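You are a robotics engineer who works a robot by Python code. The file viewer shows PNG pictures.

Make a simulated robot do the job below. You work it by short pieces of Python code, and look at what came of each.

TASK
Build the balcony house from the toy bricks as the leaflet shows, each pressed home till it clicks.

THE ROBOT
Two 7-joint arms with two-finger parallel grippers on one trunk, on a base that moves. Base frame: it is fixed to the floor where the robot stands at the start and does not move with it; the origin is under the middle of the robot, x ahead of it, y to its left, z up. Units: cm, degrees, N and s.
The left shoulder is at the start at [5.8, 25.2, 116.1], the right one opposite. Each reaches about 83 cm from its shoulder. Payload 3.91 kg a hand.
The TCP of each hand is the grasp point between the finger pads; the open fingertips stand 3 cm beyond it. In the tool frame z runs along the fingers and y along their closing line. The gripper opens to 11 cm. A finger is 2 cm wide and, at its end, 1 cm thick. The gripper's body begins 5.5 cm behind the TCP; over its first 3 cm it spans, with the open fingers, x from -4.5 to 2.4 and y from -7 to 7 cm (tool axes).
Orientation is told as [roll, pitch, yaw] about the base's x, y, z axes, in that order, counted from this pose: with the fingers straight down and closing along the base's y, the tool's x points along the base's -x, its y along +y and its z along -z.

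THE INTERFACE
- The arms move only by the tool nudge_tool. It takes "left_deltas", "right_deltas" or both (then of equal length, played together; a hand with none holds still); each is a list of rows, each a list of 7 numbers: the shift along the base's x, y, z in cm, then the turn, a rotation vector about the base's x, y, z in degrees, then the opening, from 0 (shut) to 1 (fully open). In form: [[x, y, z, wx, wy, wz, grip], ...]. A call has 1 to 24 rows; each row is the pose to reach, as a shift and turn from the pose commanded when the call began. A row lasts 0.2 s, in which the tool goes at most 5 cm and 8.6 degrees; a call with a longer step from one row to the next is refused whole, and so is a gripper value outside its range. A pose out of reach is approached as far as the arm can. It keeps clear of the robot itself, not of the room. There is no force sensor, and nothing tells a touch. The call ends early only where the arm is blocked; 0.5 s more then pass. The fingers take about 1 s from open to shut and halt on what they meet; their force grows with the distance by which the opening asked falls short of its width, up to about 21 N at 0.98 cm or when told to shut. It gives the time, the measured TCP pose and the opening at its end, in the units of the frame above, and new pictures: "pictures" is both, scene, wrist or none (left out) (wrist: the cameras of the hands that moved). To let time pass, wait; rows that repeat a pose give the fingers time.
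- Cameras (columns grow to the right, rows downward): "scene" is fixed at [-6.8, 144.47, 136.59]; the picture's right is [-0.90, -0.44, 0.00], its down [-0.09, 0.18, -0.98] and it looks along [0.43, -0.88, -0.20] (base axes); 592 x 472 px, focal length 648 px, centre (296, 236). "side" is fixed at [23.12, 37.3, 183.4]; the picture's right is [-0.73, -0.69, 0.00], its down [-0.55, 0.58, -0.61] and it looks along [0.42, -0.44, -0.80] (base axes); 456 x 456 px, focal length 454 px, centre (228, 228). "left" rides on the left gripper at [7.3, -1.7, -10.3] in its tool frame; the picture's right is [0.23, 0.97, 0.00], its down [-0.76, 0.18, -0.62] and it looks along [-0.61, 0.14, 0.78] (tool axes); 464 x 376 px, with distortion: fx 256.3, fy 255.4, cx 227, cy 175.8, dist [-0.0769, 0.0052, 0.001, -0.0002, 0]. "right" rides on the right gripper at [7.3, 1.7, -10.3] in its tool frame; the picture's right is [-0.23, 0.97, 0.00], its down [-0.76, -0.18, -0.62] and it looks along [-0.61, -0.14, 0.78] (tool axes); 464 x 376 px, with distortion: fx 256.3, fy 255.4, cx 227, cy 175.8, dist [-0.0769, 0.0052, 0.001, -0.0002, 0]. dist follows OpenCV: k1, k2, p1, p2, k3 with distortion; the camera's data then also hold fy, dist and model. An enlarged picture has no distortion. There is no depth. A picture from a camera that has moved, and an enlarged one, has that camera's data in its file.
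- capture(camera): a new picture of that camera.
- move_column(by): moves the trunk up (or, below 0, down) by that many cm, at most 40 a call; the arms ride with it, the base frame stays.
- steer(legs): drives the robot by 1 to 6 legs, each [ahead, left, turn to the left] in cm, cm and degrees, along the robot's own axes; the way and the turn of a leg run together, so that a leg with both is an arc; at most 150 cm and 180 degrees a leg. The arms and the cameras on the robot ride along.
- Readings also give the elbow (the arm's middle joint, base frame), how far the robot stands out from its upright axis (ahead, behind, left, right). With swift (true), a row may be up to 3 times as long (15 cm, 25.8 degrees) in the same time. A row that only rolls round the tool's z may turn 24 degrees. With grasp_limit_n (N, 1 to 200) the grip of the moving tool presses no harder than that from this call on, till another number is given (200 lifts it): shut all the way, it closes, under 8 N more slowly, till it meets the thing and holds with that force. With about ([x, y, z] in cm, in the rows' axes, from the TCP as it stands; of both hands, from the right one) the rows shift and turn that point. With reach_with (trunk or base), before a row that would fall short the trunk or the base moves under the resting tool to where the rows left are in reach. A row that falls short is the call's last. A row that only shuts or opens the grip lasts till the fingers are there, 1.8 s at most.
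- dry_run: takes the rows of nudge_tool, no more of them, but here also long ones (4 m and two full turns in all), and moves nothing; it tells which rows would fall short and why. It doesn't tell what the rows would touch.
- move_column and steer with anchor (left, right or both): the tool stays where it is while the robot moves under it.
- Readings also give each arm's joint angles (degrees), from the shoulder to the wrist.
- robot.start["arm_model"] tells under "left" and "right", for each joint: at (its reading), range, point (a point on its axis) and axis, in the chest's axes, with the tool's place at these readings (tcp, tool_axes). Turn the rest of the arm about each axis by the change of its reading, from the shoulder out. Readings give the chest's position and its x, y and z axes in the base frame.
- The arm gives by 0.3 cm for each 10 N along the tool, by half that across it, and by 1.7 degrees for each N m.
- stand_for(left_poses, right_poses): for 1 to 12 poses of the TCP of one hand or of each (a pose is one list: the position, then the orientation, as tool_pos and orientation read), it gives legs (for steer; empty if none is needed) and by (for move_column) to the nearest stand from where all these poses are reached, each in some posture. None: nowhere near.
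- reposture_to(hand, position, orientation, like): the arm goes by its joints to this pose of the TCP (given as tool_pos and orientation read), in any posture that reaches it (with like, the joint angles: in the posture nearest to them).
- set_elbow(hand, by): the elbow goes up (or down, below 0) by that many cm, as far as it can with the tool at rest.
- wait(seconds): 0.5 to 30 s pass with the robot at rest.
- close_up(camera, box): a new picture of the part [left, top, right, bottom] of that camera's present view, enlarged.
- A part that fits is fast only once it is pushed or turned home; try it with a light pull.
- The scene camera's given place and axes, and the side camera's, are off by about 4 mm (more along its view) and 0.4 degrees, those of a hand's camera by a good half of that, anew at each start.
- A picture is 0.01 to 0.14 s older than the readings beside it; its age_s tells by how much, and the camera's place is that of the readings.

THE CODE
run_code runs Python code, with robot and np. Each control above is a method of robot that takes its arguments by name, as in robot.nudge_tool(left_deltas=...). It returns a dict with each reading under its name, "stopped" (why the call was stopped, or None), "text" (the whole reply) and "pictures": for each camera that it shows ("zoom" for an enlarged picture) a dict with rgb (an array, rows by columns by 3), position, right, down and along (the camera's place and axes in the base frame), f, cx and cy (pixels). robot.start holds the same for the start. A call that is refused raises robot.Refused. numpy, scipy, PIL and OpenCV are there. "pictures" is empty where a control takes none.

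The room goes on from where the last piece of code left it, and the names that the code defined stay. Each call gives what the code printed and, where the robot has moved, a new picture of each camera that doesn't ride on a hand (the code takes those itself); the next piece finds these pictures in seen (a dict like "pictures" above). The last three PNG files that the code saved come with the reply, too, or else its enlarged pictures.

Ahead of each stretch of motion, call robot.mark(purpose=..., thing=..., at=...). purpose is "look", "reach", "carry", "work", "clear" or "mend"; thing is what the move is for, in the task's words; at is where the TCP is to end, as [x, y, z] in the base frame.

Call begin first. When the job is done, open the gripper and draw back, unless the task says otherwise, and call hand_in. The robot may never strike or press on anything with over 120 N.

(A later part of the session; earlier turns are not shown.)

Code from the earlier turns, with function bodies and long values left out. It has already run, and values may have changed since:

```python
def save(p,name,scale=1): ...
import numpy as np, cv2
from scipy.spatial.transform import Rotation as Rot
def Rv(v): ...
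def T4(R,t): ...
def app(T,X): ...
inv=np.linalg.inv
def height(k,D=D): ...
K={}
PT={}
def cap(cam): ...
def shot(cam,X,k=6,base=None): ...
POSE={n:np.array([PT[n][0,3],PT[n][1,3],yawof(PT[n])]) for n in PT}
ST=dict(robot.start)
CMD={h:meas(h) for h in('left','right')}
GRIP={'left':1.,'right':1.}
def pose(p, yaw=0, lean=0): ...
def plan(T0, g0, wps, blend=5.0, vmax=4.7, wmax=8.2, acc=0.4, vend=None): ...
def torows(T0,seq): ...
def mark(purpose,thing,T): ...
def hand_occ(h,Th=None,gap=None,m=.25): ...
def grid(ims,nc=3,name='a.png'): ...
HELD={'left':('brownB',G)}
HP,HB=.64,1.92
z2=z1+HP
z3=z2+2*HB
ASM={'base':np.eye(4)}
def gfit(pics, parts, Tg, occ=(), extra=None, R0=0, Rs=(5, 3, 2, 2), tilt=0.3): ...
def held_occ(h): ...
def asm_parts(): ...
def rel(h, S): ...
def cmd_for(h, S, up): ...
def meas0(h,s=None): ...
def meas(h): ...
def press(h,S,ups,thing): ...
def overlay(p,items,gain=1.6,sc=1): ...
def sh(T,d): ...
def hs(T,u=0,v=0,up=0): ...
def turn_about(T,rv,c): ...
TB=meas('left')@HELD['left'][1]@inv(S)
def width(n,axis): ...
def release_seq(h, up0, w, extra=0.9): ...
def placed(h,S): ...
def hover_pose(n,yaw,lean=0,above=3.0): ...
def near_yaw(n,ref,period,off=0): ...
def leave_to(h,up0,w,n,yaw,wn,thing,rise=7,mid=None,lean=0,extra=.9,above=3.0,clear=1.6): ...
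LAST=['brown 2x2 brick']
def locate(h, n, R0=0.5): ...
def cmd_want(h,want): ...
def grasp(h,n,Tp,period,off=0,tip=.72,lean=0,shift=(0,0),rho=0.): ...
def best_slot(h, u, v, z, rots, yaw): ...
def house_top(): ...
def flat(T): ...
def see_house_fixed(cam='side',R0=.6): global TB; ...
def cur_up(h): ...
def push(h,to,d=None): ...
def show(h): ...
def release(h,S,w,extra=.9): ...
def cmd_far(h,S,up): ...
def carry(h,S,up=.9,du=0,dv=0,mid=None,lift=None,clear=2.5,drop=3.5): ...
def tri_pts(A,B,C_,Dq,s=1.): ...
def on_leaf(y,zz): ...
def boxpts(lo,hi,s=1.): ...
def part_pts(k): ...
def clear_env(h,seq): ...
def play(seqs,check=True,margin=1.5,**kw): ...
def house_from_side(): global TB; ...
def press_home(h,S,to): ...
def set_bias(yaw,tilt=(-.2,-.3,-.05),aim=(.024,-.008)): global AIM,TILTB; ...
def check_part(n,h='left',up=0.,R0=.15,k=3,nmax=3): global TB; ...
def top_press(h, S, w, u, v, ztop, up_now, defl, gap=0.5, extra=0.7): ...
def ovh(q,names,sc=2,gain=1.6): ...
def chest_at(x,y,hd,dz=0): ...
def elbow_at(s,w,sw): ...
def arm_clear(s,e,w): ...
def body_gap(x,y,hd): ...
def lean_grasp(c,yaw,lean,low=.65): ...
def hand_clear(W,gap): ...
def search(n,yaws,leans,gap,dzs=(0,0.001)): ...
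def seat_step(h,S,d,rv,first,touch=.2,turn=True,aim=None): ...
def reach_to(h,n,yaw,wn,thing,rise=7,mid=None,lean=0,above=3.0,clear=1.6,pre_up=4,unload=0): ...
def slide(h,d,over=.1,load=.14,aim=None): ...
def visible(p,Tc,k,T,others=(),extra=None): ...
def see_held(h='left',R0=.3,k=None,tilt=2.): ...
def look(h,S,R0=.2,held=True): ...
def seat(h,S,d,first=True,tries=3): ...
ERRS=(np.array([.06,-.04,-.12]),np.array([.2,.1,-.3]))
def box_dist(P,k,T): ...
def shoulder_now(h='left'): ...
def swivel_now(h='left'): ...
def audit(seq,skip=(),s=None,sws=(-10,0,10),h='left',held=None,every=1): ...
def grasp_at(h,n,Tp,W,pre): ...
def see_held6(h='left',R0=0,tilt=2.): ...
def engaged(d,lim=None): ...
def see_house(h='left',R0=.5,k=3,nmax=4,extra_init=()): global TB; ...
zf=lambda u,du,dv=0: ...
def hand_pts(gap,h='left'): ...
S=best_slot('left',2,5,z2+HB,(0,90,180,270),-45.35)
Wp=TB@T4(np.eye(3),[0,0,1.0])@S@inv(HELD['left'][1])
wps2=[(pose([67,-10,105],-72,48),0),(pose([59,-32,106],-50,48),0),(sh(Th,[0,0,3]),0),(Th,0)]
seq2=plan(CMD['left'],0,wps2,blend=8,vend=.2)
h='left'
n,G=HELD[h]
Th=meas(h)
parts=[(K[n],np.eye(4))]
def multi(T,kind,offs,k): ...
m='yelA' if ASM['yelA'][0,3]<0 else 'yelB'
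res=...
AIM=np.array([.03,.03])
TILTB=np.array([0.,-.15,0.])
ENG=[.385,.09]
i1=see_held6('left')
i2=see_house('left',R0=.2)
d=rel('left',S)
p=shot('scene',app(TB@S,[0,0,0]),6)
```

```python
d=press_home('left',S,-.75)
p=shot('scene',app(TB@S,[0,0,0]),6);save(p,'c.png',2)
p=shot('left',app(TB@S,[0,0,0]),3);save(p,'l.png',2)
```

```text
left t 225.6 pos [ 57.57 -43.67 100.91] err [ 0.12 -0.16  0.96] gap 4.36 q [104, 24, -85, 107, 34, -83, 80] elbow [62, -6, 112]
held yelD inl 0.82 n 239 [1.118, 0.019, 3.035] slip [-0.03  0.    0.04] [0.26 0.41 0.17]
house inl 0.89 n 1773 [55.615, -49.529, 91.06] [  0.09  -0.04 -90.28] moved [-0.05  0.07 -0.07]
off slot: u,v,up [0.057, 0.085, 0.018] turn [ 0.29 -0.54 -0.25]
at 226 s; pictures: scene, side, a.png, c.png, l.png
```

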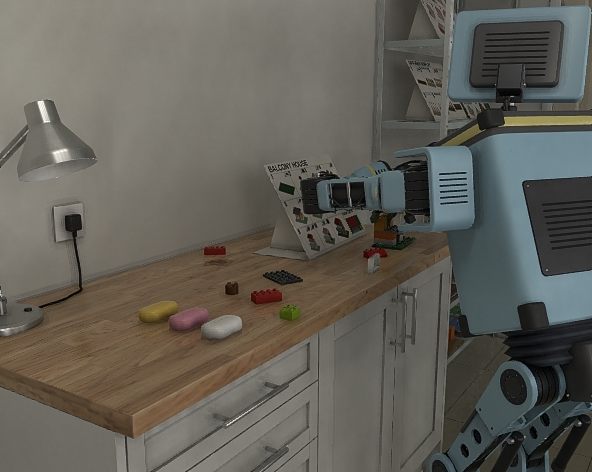

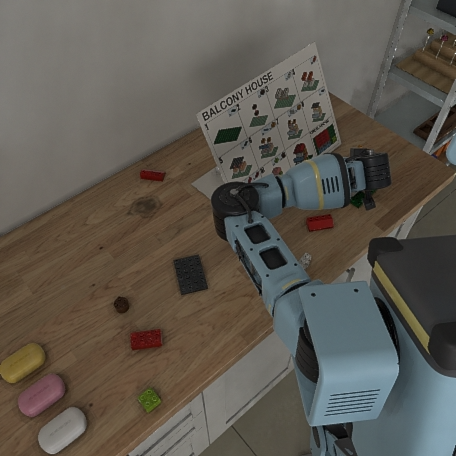

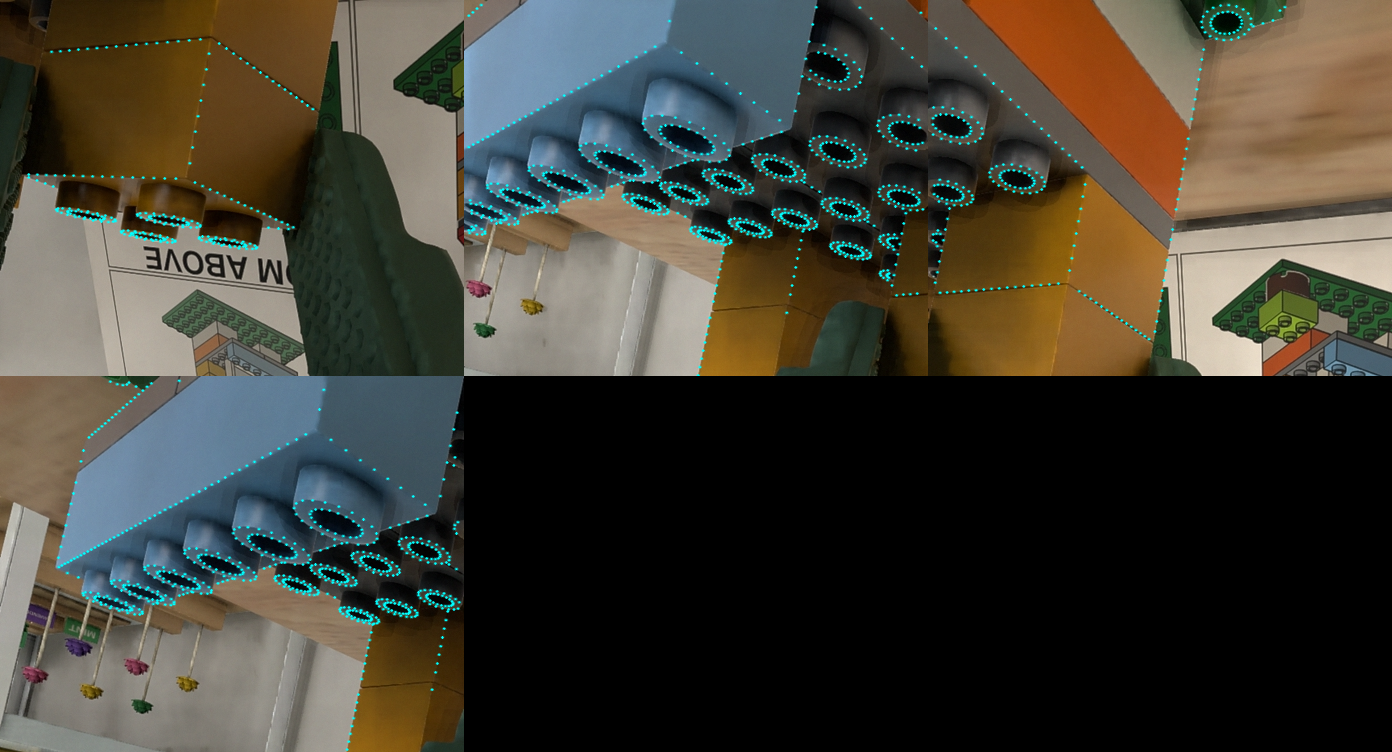

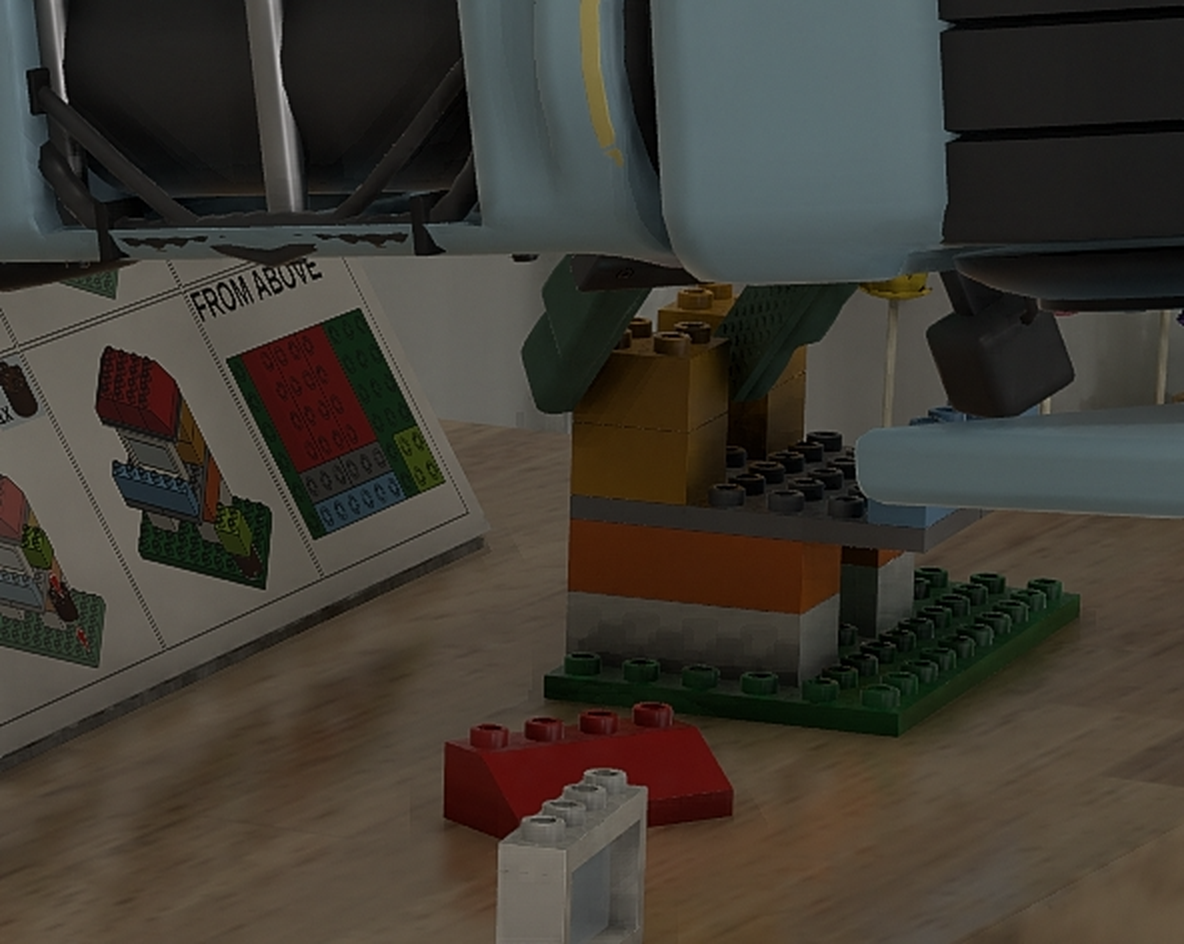

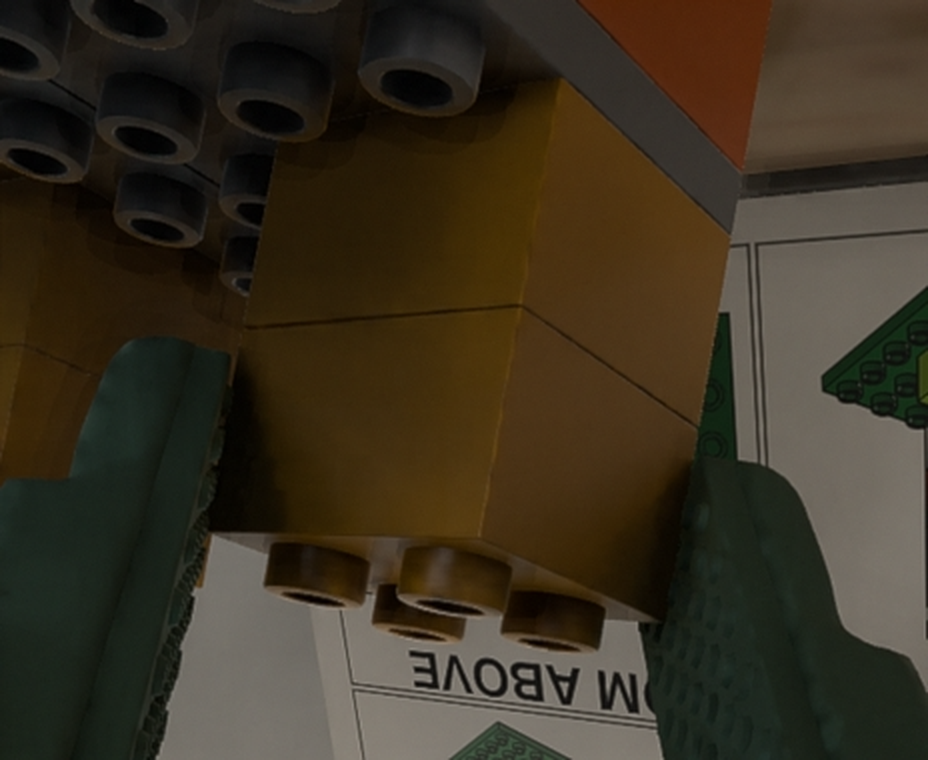

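```python
p=shot('scene',[50.3,-15.7,93],6);save(p,'c.png',2)
print(K['window'],PT['window'][:3,3],height(K['window']))
release('left',S,4.45,extra=1.1)
C=CMD['left'];g=GRIP['left'];g2=8.0/11
yw=near_yaw('window',0,180,90);Th=hover_pose('window',yw,0,2.6);print(yw,Th[:3,3])
Th=sh(Th,[0,0.25,-.15])
wps=[(sh(C,[-.6,.6,2.2]),g),(sh(C,[-1.5,2.5,4.5]),g),(pose([53,-27,106],-14,12),g2),(sh(Th,[0,0,3]),g2),(Th,g2)]
seq=plan(C,g,wps,blend=4,vend=.3)
audit(seq,sws=(-10,10),every=2)
print(robot.dry_run(left_deltas=torows(C,seq[:24]))['text'])
```

```text
('window', 4, 1) [ 50.26 -15.72  91.05] 3.84
left t 226.4 pos [ 57.59 -43.68 100.88] err [ 0.19 -0.26  0.3 ] gap 5.55 q [104, 23, -85, 106, 36, -83, 79] elbow [62, -6, 112]
3.0964378182783605 [ 50.26 -15.72 100.49]
0 [ 57.4 -43.3 101.7] leaf 10.3 wall 41.0 table 7.9/9.4 yelD 0.5 d 43 arm [10.6, 15.2]
2 [ 55.8 -39.2 105.3] leaf 13.5 wall 43.2 table 11.4/14.1 yelD 3.4 d 40 arm [13.0, 17.4]
4 [ 54.7 -34.5 105.6] leaf 15.0 wall 45.3 table 11.4/17.3 yelD 5.8 d 39 arm [14.5, 17.4]
6 [ 53.6 -29.8 105.8] leaf 16.7 wall 47.8 table 11.6/19.5 slopeA 9.4 d 38 arm [15.5, 17.4]
8 [ 52.1 -23.4 105.2] leaf 19.0 wall 49.2 table 11.1/19.4 window 6.9 d 35 arm [15.6, 17.4]
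10 [ 50.4 -16.2 102.9] leaf 20.0 wall 50.6 table 8.9/17.3 window 4.7 d 30 arm [14.2, 17.4]
12 [ 50.3 -15.5 100.3] leaf 19.2 wall 50.7 table 6.4/14.8 window 2.2 d 29 arm [12.6, 17.4]
every row is in reach
at 226 s; pictures: scene, side, c.png
```

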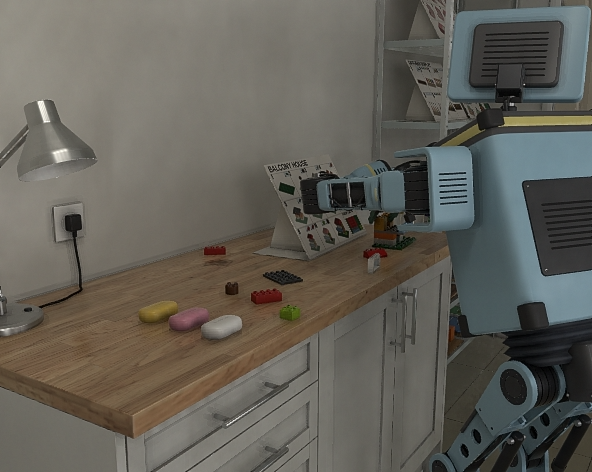

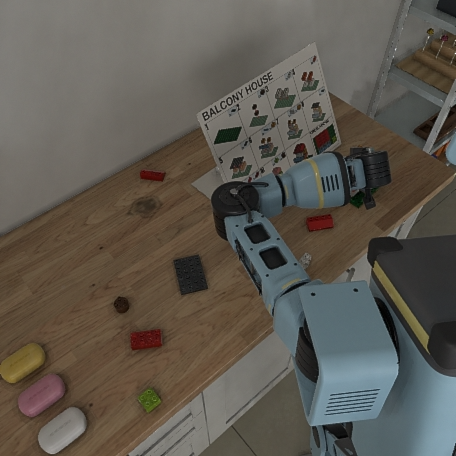

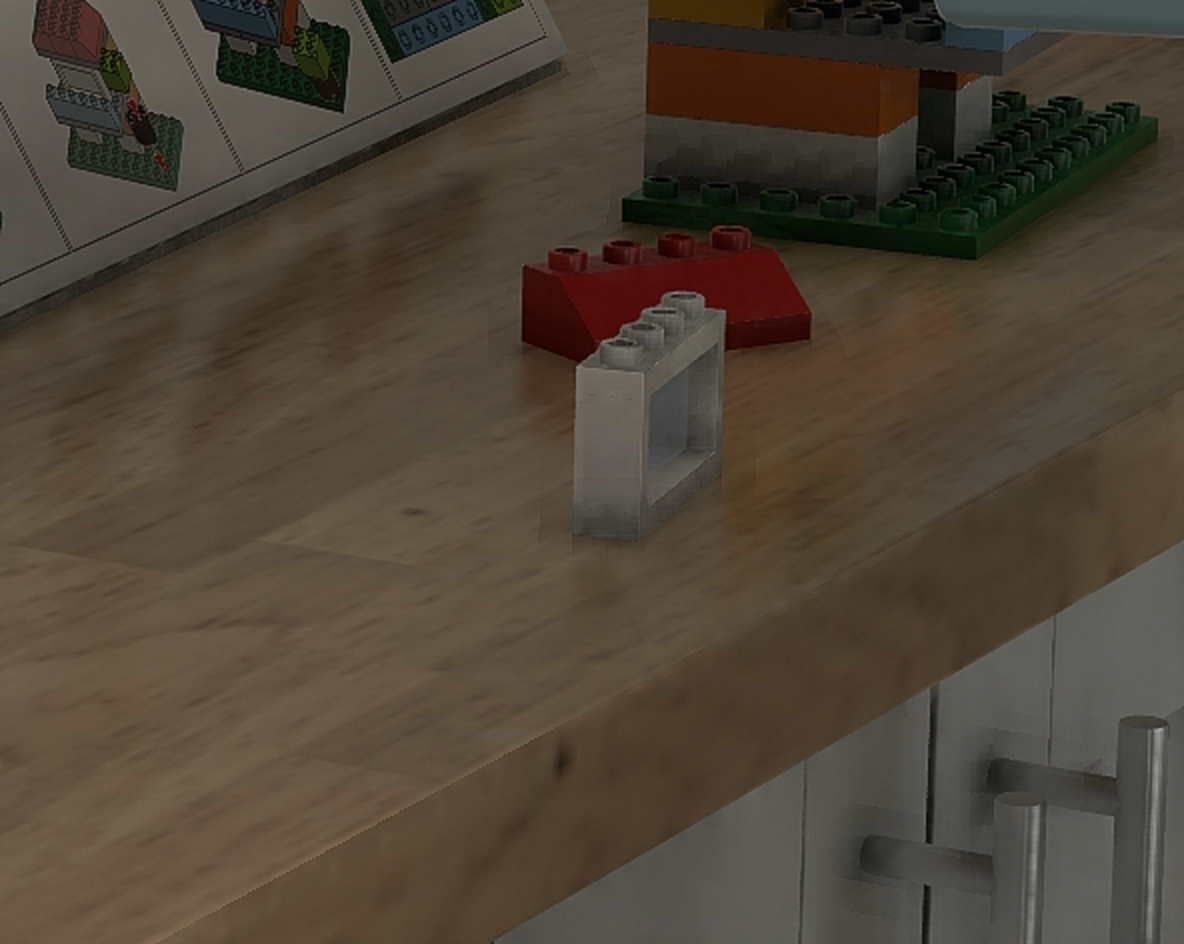

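```python
LAST[0]='window';mark('reach',LAST[0],sh(Th,[0,0,-5.6]))
play({'left':seq})
Tp,inl=locate('left','window')
p=cap('left');save(p,'l.png',2)
house_from_side()
```

```text
clearance leaflet, wall [10.27 41.02]
left t 229.2 pos [ 50.04 -15.67 100.5 ] err [ 0.07 -0.03 -0.05] gap 7.99 q [110, 55, -80, 138, 94, -96, 126] elbow [64, 12, 116]
window inl 0.87 n 309 [50.394, -15.543, 91.083] -86.94 moved [0.13 0.18 0.03] -0.04
side house inl 0.90 [ 55.56 -49.77  91.05] -90.22 vs [ 55.61 -49.53  91.11] -90.28
at 229 s; pictures: scene, side, a.png, l.png
```

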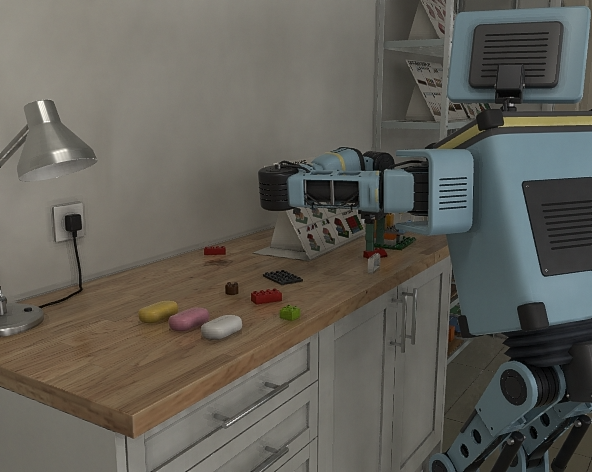

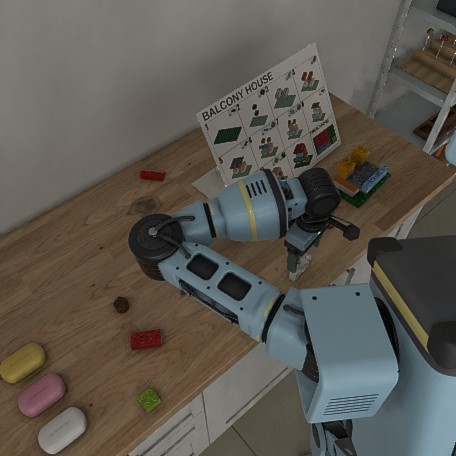

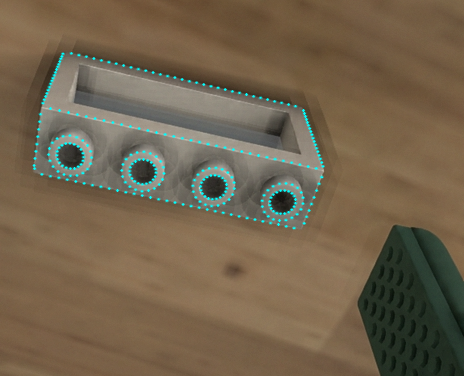

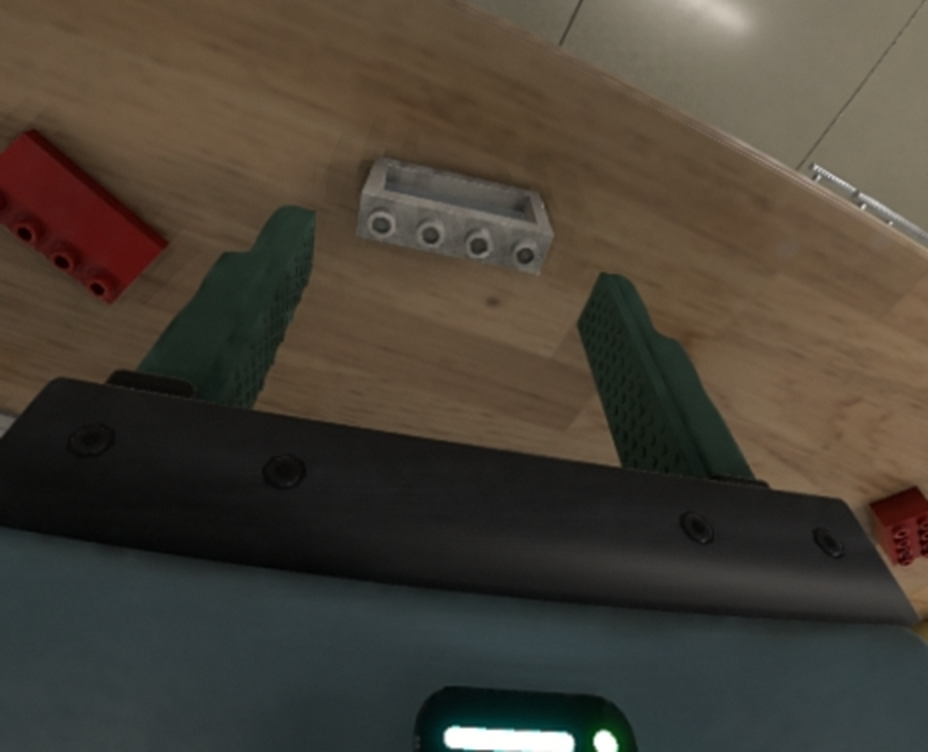

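```python
ims=grasp('left','window',Tp,180,off=90,tip=.85)
print(ST['left_finger_gap'])
set_bias(0,tilt=(-.3,-.3,-.05),aim=(.03,-.005));ENG=[.37,.05];print(AIM,TILTB)
S=best_slot('left',4,2.5,z2,(0,180),-.3)
ERRS=(np.array([.1,-.15,0.]),ERRS[1])
carry('left',S,up=1.0,clear=1.5)
d=look('left',S,.4)
```

```text
clearance leaflet, wall [17.94 49.68]
left t 231.4 pos [ 50.36 -15.75  95.06] err [ 0.25 -0.19  0.09] gap 6.29 q [104, 55, -85, 137, 83, -92, 125] elbow [64, 12, 114]
held window inl 0.88 n 251 [0.098, 0.029, 3.948] slip [-0.08  0.06 -0.04] [-0.15  0.22 -0.04]
6.29
[0.01 0.03] [ 0.3  -0.3  -0.05]
clearance leaflet, wall [14.08 41.92]
left t 234.6 pos [ 54.8  -48.19 101.41] err [ 0.28 -0.13  0.04] gap 6.29 q [115, 1, -85, 57, 88, -94, 96] elbow [56, -17, 118]
held window inl 0.86 n 251 [0.118, 0.017, 3.92] slip [ 0.02 -0.01 -0.03] [0.07 0.04 0.08]
house inl 0.82 n 2106 [55.777, -49.535, 91.028] [  0.03   0.06 -90.41] moved [ 0.15  0.16 -0.08]
off slot: u,v,up [0.174, -0.017, 1.144] turn [-0.13 -0.68  0.04]
at 235 s; pictures: scene, side, a.png
```

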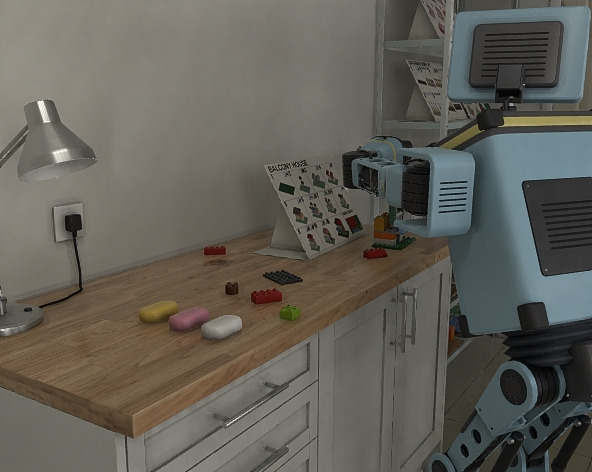

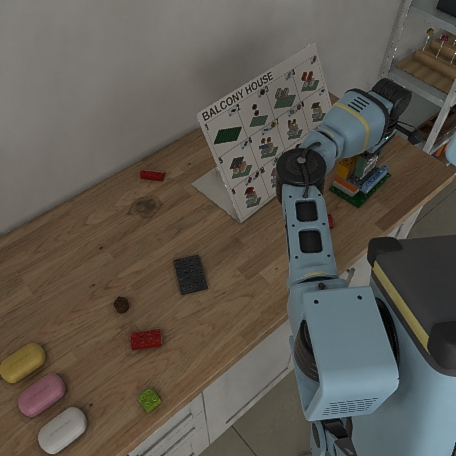

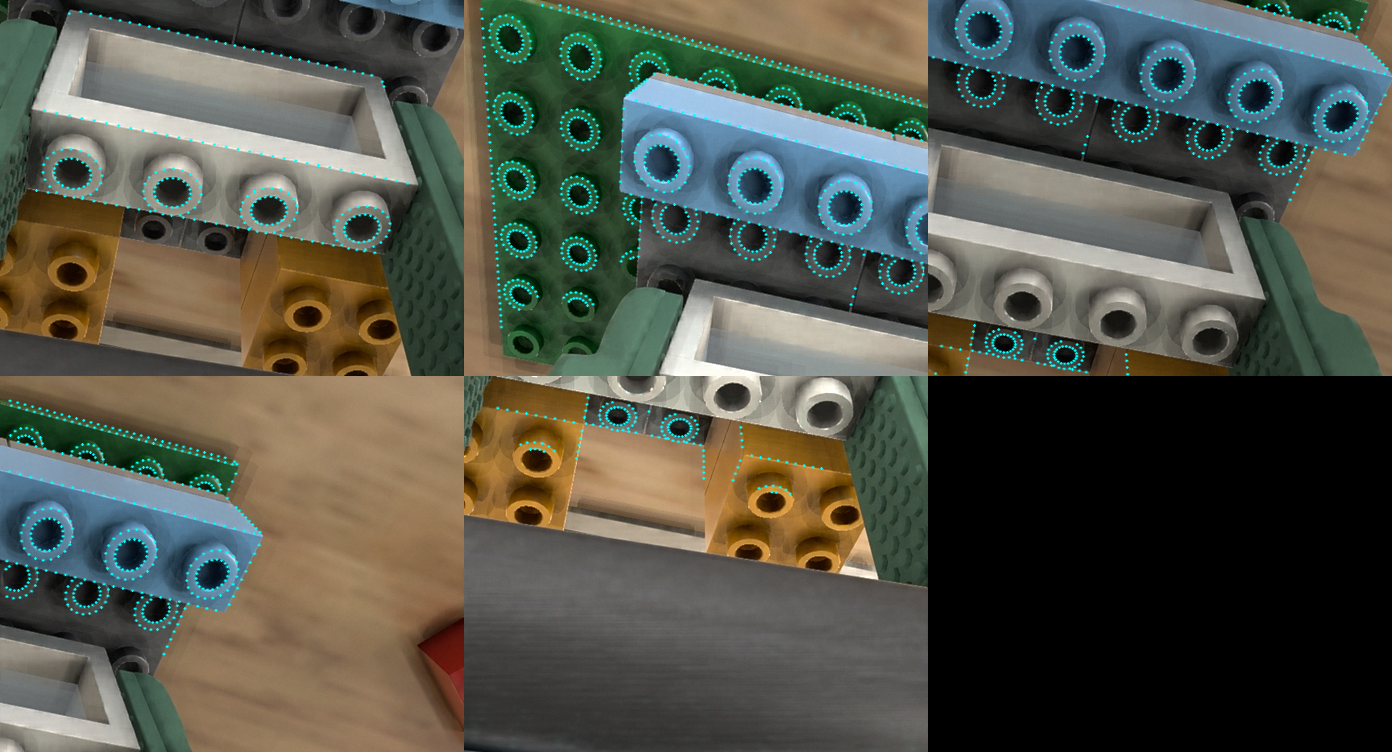

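```python
TILTB=np.array([-.1,-.1,0.]);AIM=np.array([.005,.02])
d,ok=seat('left',S,d,tries=1);print(ok)
p=shot('scene',app(TB@S,[0,0,0]),6);save(p,'c.png',2)
```

```text
left t 235.7 pos [ 54.75 -47.89 100.53] err [ 0.13 -0.05  0.28] gap 6.29 q [114, 2, -85, 58, 87, -94, 97] elbow [56, -17, 117]
house inl 0.81 n 1463 [55.632, -49.495, 91.173] [ -0.05   0.11 -90.37] moved [-0.14  0.04  0.14]
off slot: u,v,up [-0.01, 0.028, 0.301] turn [ 0.32 -0.44  0.07]
True
at 236 s; pictures: scene, side, a.png, c.png
```

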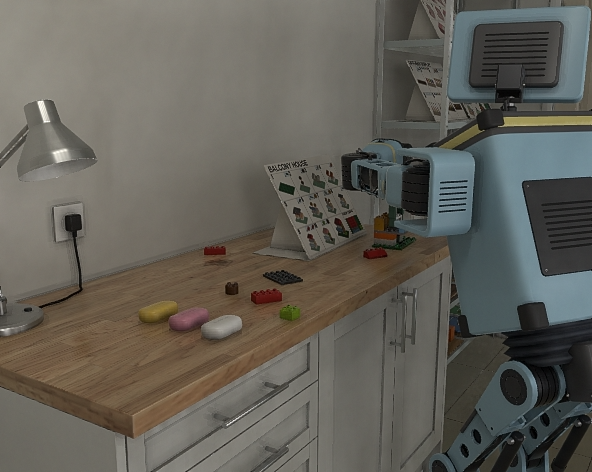

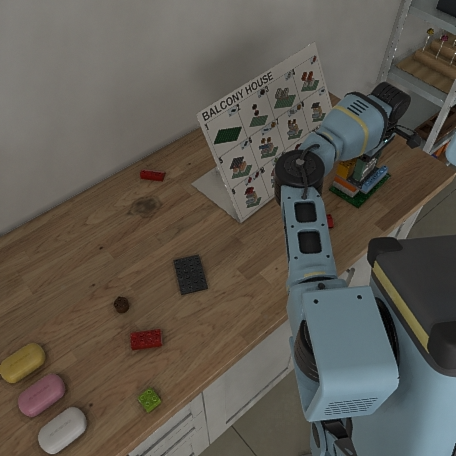

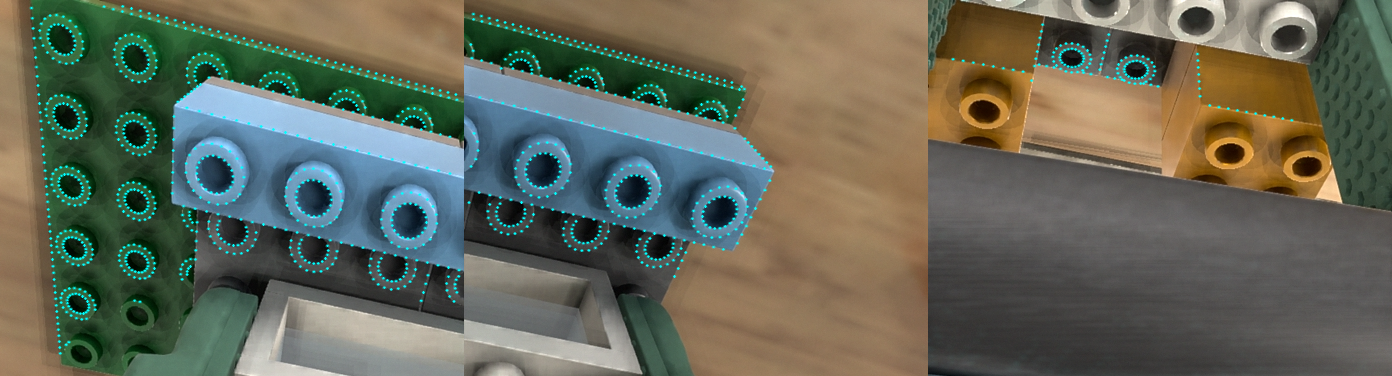

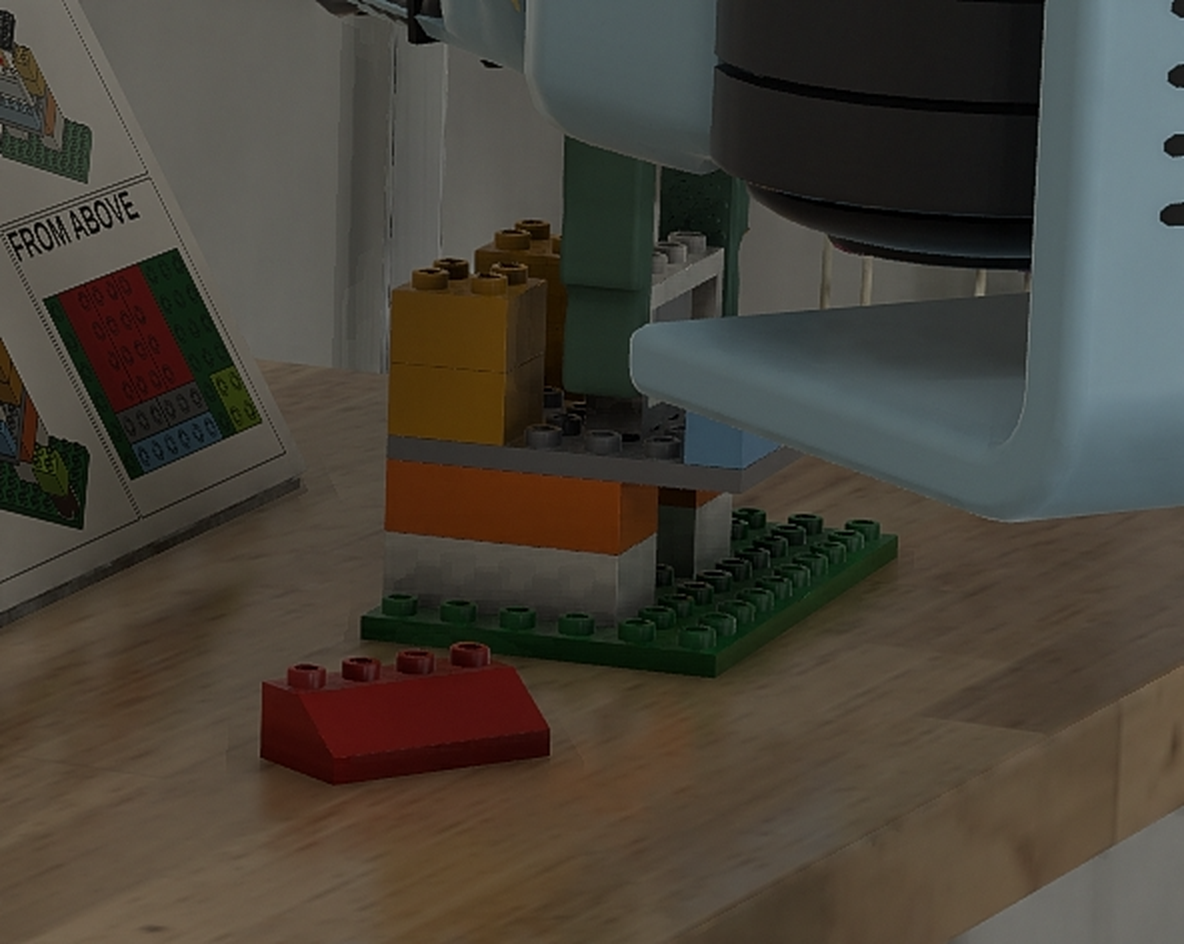

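```python
d=press_home('left',S,-.95)
p=shot('scene',app(TB@S,[0,0,2]),6);save(p,'c.png',2)
p=shot('left',app(TB@S,[0,-.8,0]),3);save(p,'l.png',2)
```

```text
left t 236.6 pos [ 54.7  -47.95 100.28] err [ 0.2  -0.04  1.19] gap 6.29 q [114, 2, -85, 58, 87, -93, 97] elbow [55, -17, 117]
held window inl 0.80 n 251 [0.105, 0.026, 3.93] slip [-0.01  0.01  0.01] [-0.09 -0.07 -0.03]
house inl 0.82 n 1445 [55.725, -49.513, 91.224] [  0.07   0.02 -90.37] moved [ 0.09 -0.02  0.05]
off slot: u,v,up [-0.017, 0.042, -0.004] turn [ 0.48 -0.47  0.12]
at 237 s; pictures: scene, side, a.png, c.png, l.png
```

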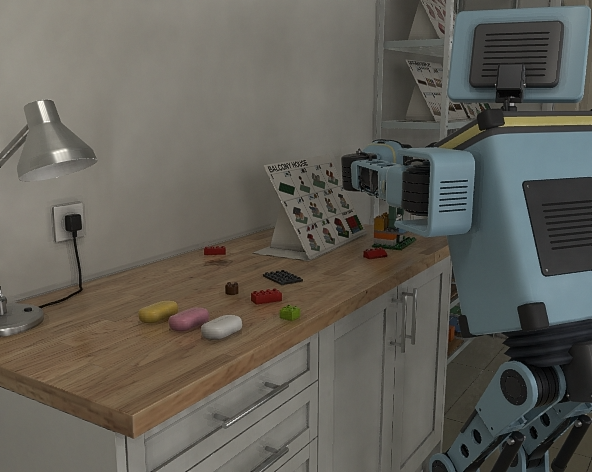

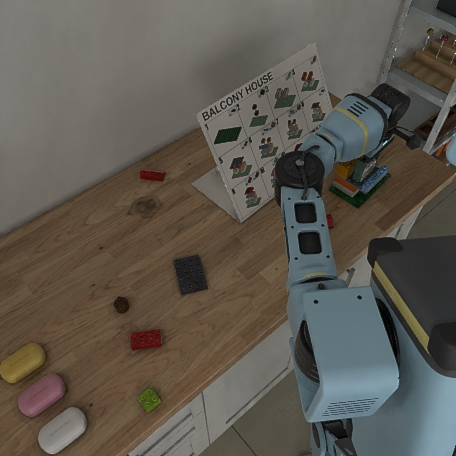

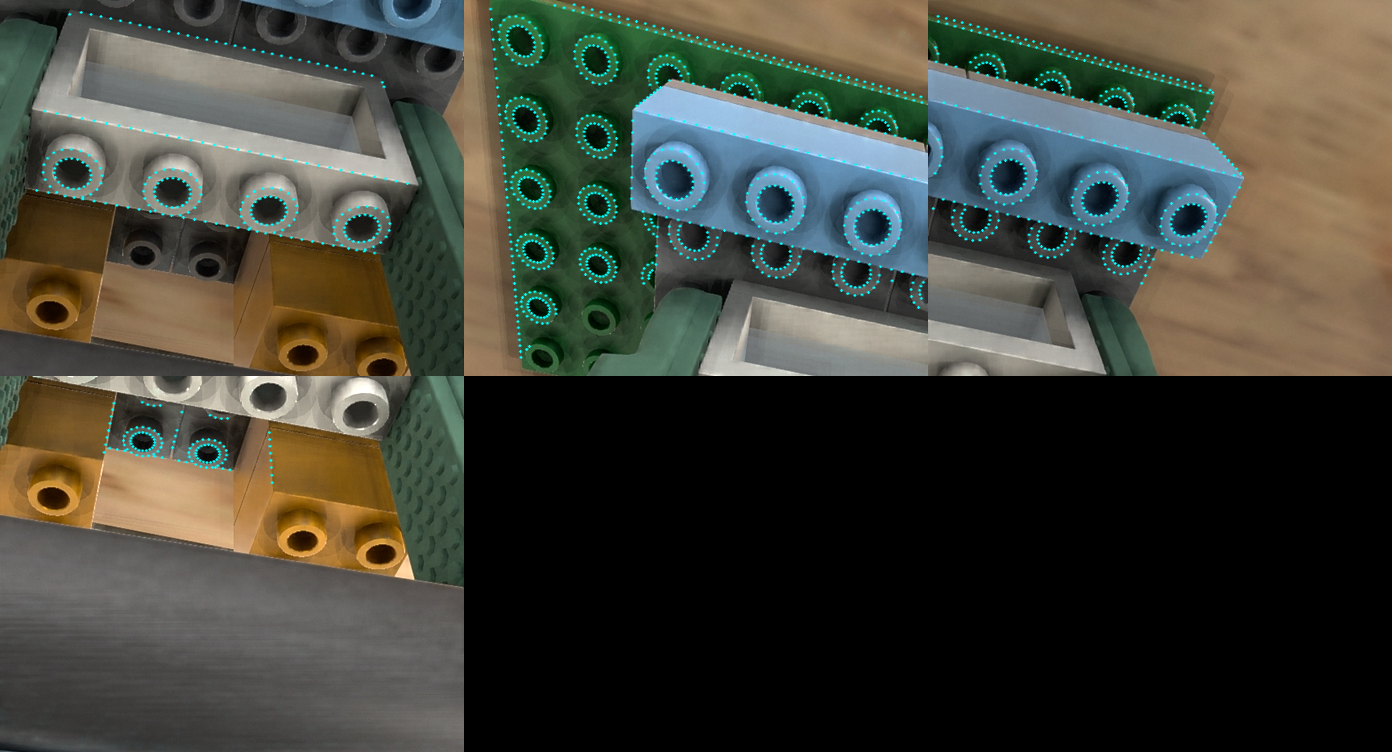

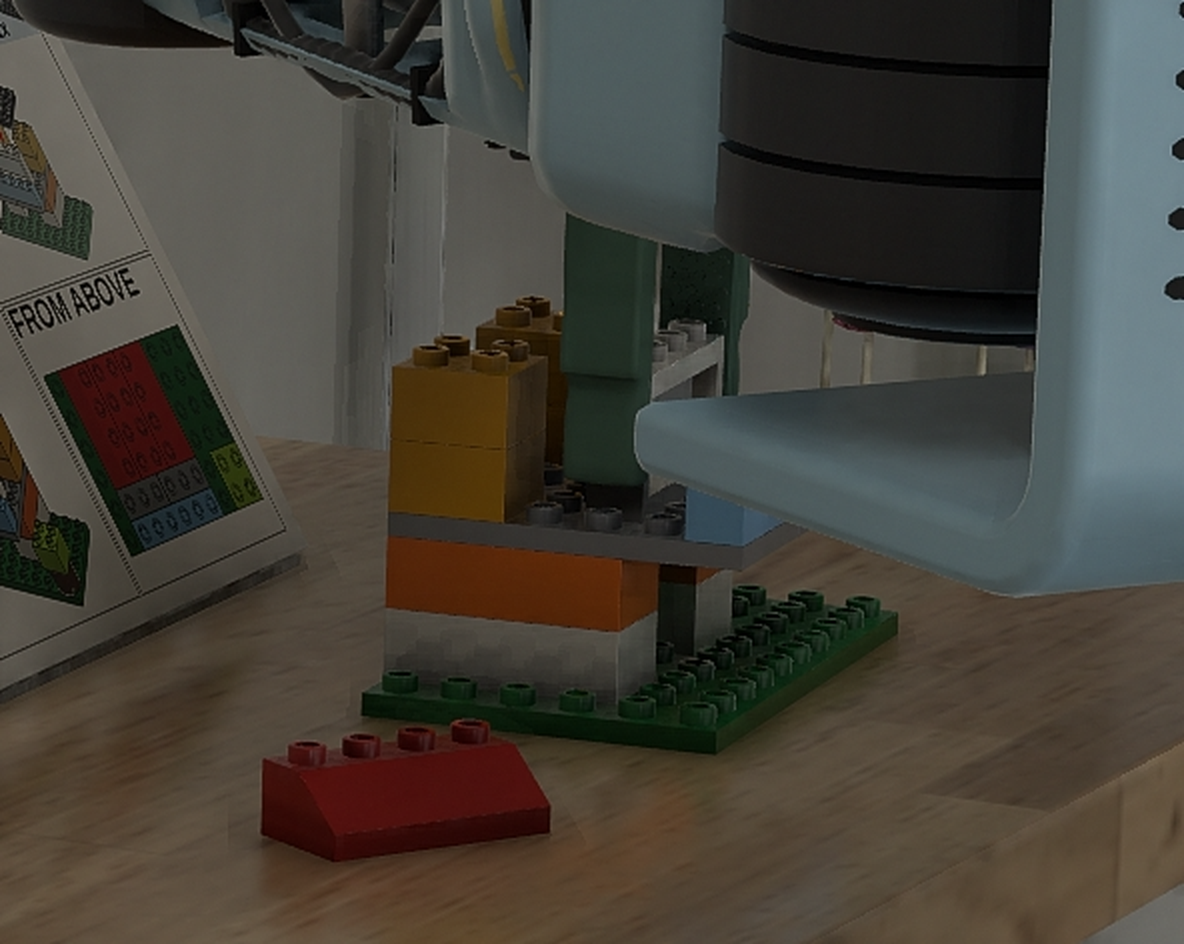

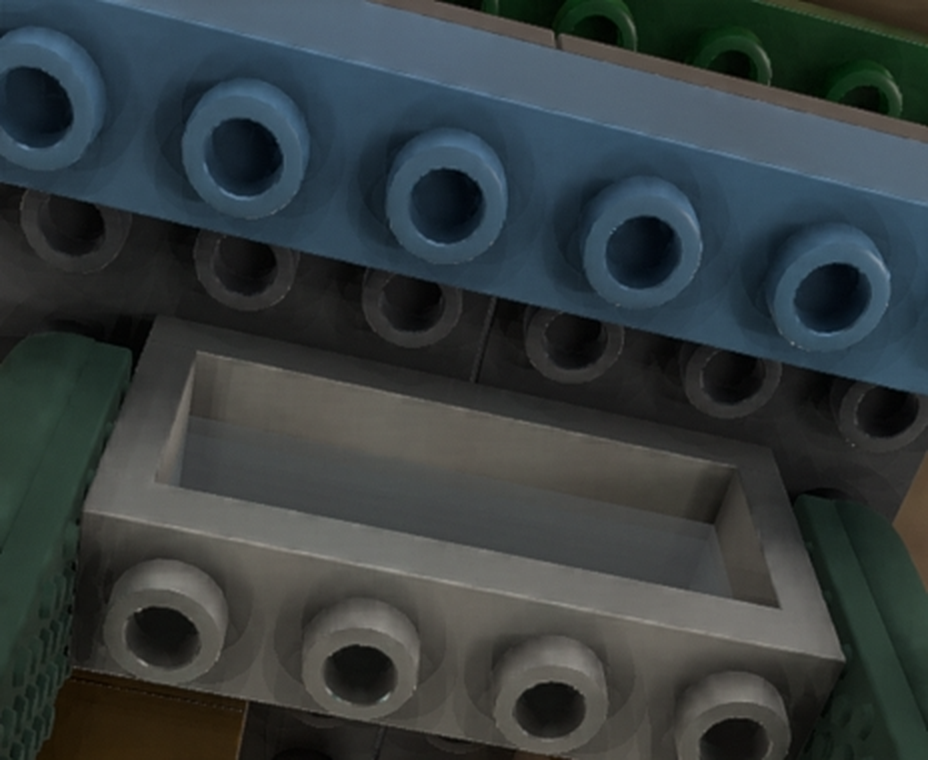

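```python
release('left',S,6.37)
print(K['black'],POSE['black'])
yw=near_yaw('black',-30,180,0)
reach_to('left','black',yw,6.4,'black 4x6 plate',rise=5.5,mid=[pose([60,-22,105],-14,0)])
Tp,inl=locate('left','black')
house_from_side()
p=shot('scene',app(TB,[-1.6,0,6]),6);save(p,'c.png',2)
```

```text
left t 237.4 pos [ 54.71 -47.95 100.28] err [0.26 0.07 0.01] gap 7.32 q [114, 2, -85, 58, 87, -94, 97] elbow [55, -17, 117]
('plate', 6, 4) [ 68.39   2.63 -31.69]
clearance leaflet, wall [11.24 33.57]
left t 241.1 pos [68.29  2.52 98.07] err [ 0.08 -0.1   0.2 ] gap 8.01 q [100, 91, -77, 120, 91, -90, 37] elbow [55, 30, 117]
black inl 0.92 n 1155 [68.376, 2.706, 91.092] -31.86 moved [-0.01  0.07  0.04] -0.17
side house inl 0.91 [ 55.52 -49.68  91.05] -90.28 vs [ 55.73 -49.51  91.11] -90.37
at 241 s; pictures: scene, side, a.png, c.png
```

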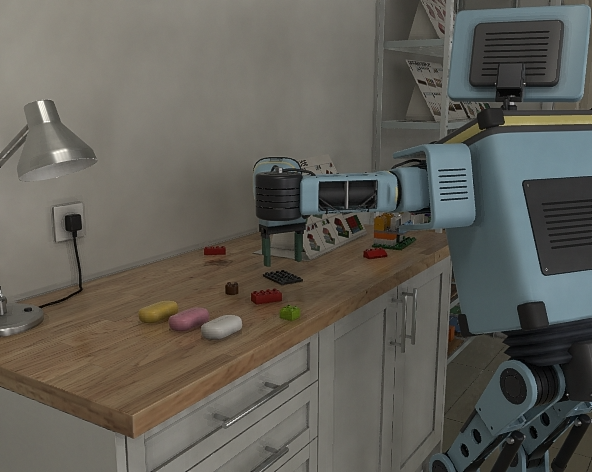

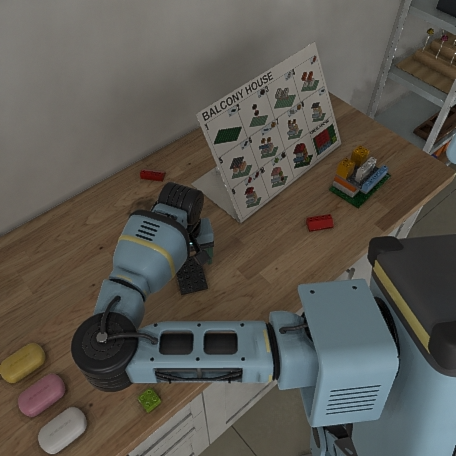

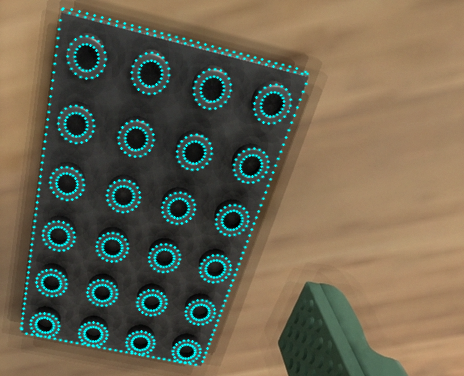

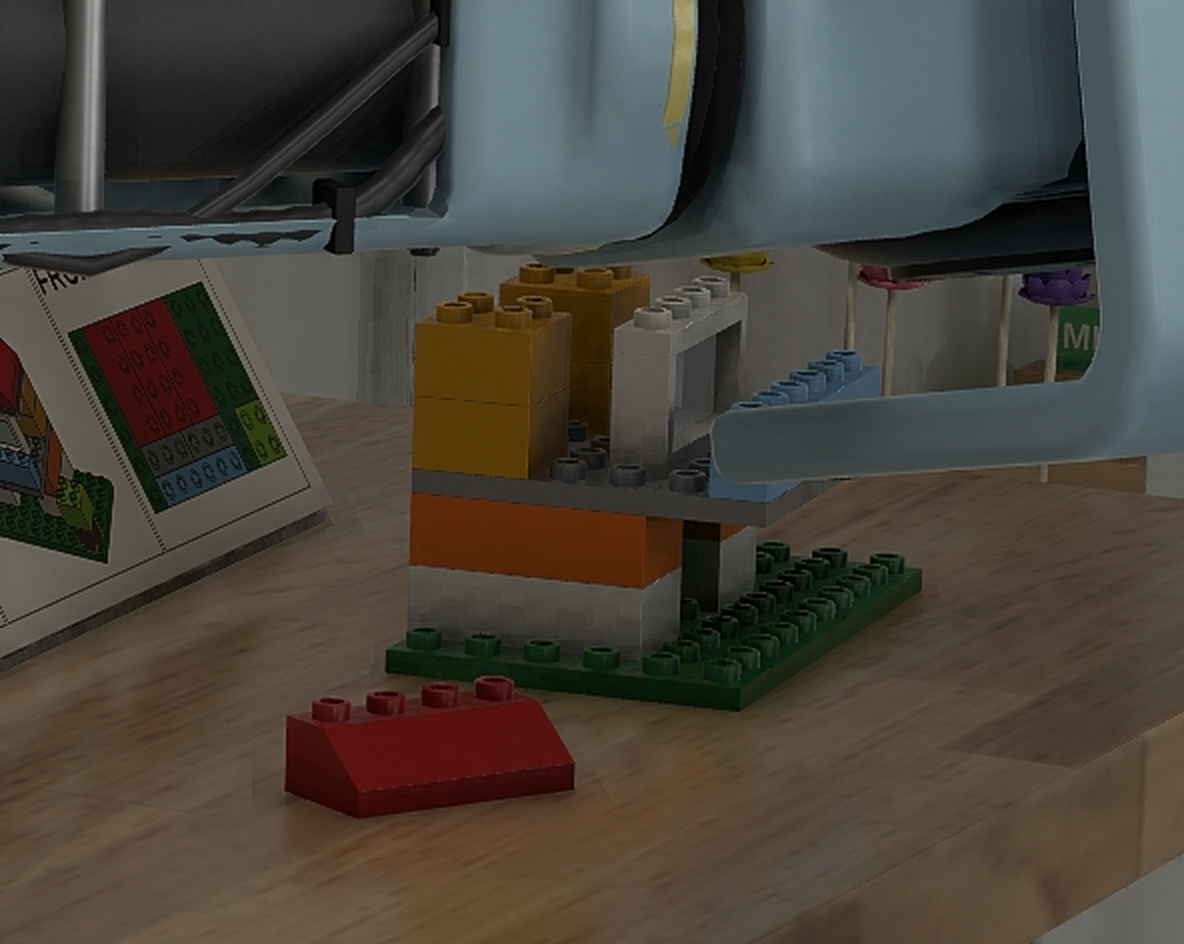

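```python
ims=grasp('left','black',Tp,180,off=0,tip=0.0)
print(ST['left_finger_gap']);grid(ims,name='b.png')
set_bias(-90,tilt=(-.1,-.1,-.03),aim=(.005,-.005));ENG=[.385,.05]
S=best_slot('left',4,4,z3,(0,180),-90.3)
ERRS=(np.array([.1,-.12,0.]),ERRS[1])
carry('left',S,up=1.0,clear=1.8,drop=2.0,mid=[pose([61,-14,105.5],-55,0)])
d=look('left',S,.4)
```

```text
clearance leaflet, wall [14.75 33.71]
left t 243.3 pos [68.16  2.69 94.21] err [ 0.14 -0.18  0.15] gap 6.31 q [96, 91, -80, 120, 86, -83, 38] elbow [55, 30, 117]
held black inl 0.93 n 1470 [-0.037, -0.004, 2.876] slip [-0.14  0.03 -0.08] [-0.09 -0.18 -0.13]
6.31
clearance leaflet, wall [ 8.29 33.82]
left t 247.2 pos [ 57.04 -48.05 104.13] err [ 0.09 -0.18  0.1 ] gap 6.31 q [115, 0, -80, 51, 85, -98, 1] elbow [55, -17, 119]
held black inl 0.94 n 1680 [-0.05, -0.004, 2.882] slip [-0.01 -0.    0.01] [-0.09 -0.04  0.  ]
house inl 0.86 n 646 [55.661, -49.487, 91.155] [  0.09   0.17 -90.36] moved [0.08 0.13 0.05]
off slot: u,v,up [0.168, -0.073, 1.044] turn [-0.11 -0.25  0.25]
at 247 s; pictures: scene, side, b.png, a.png
```

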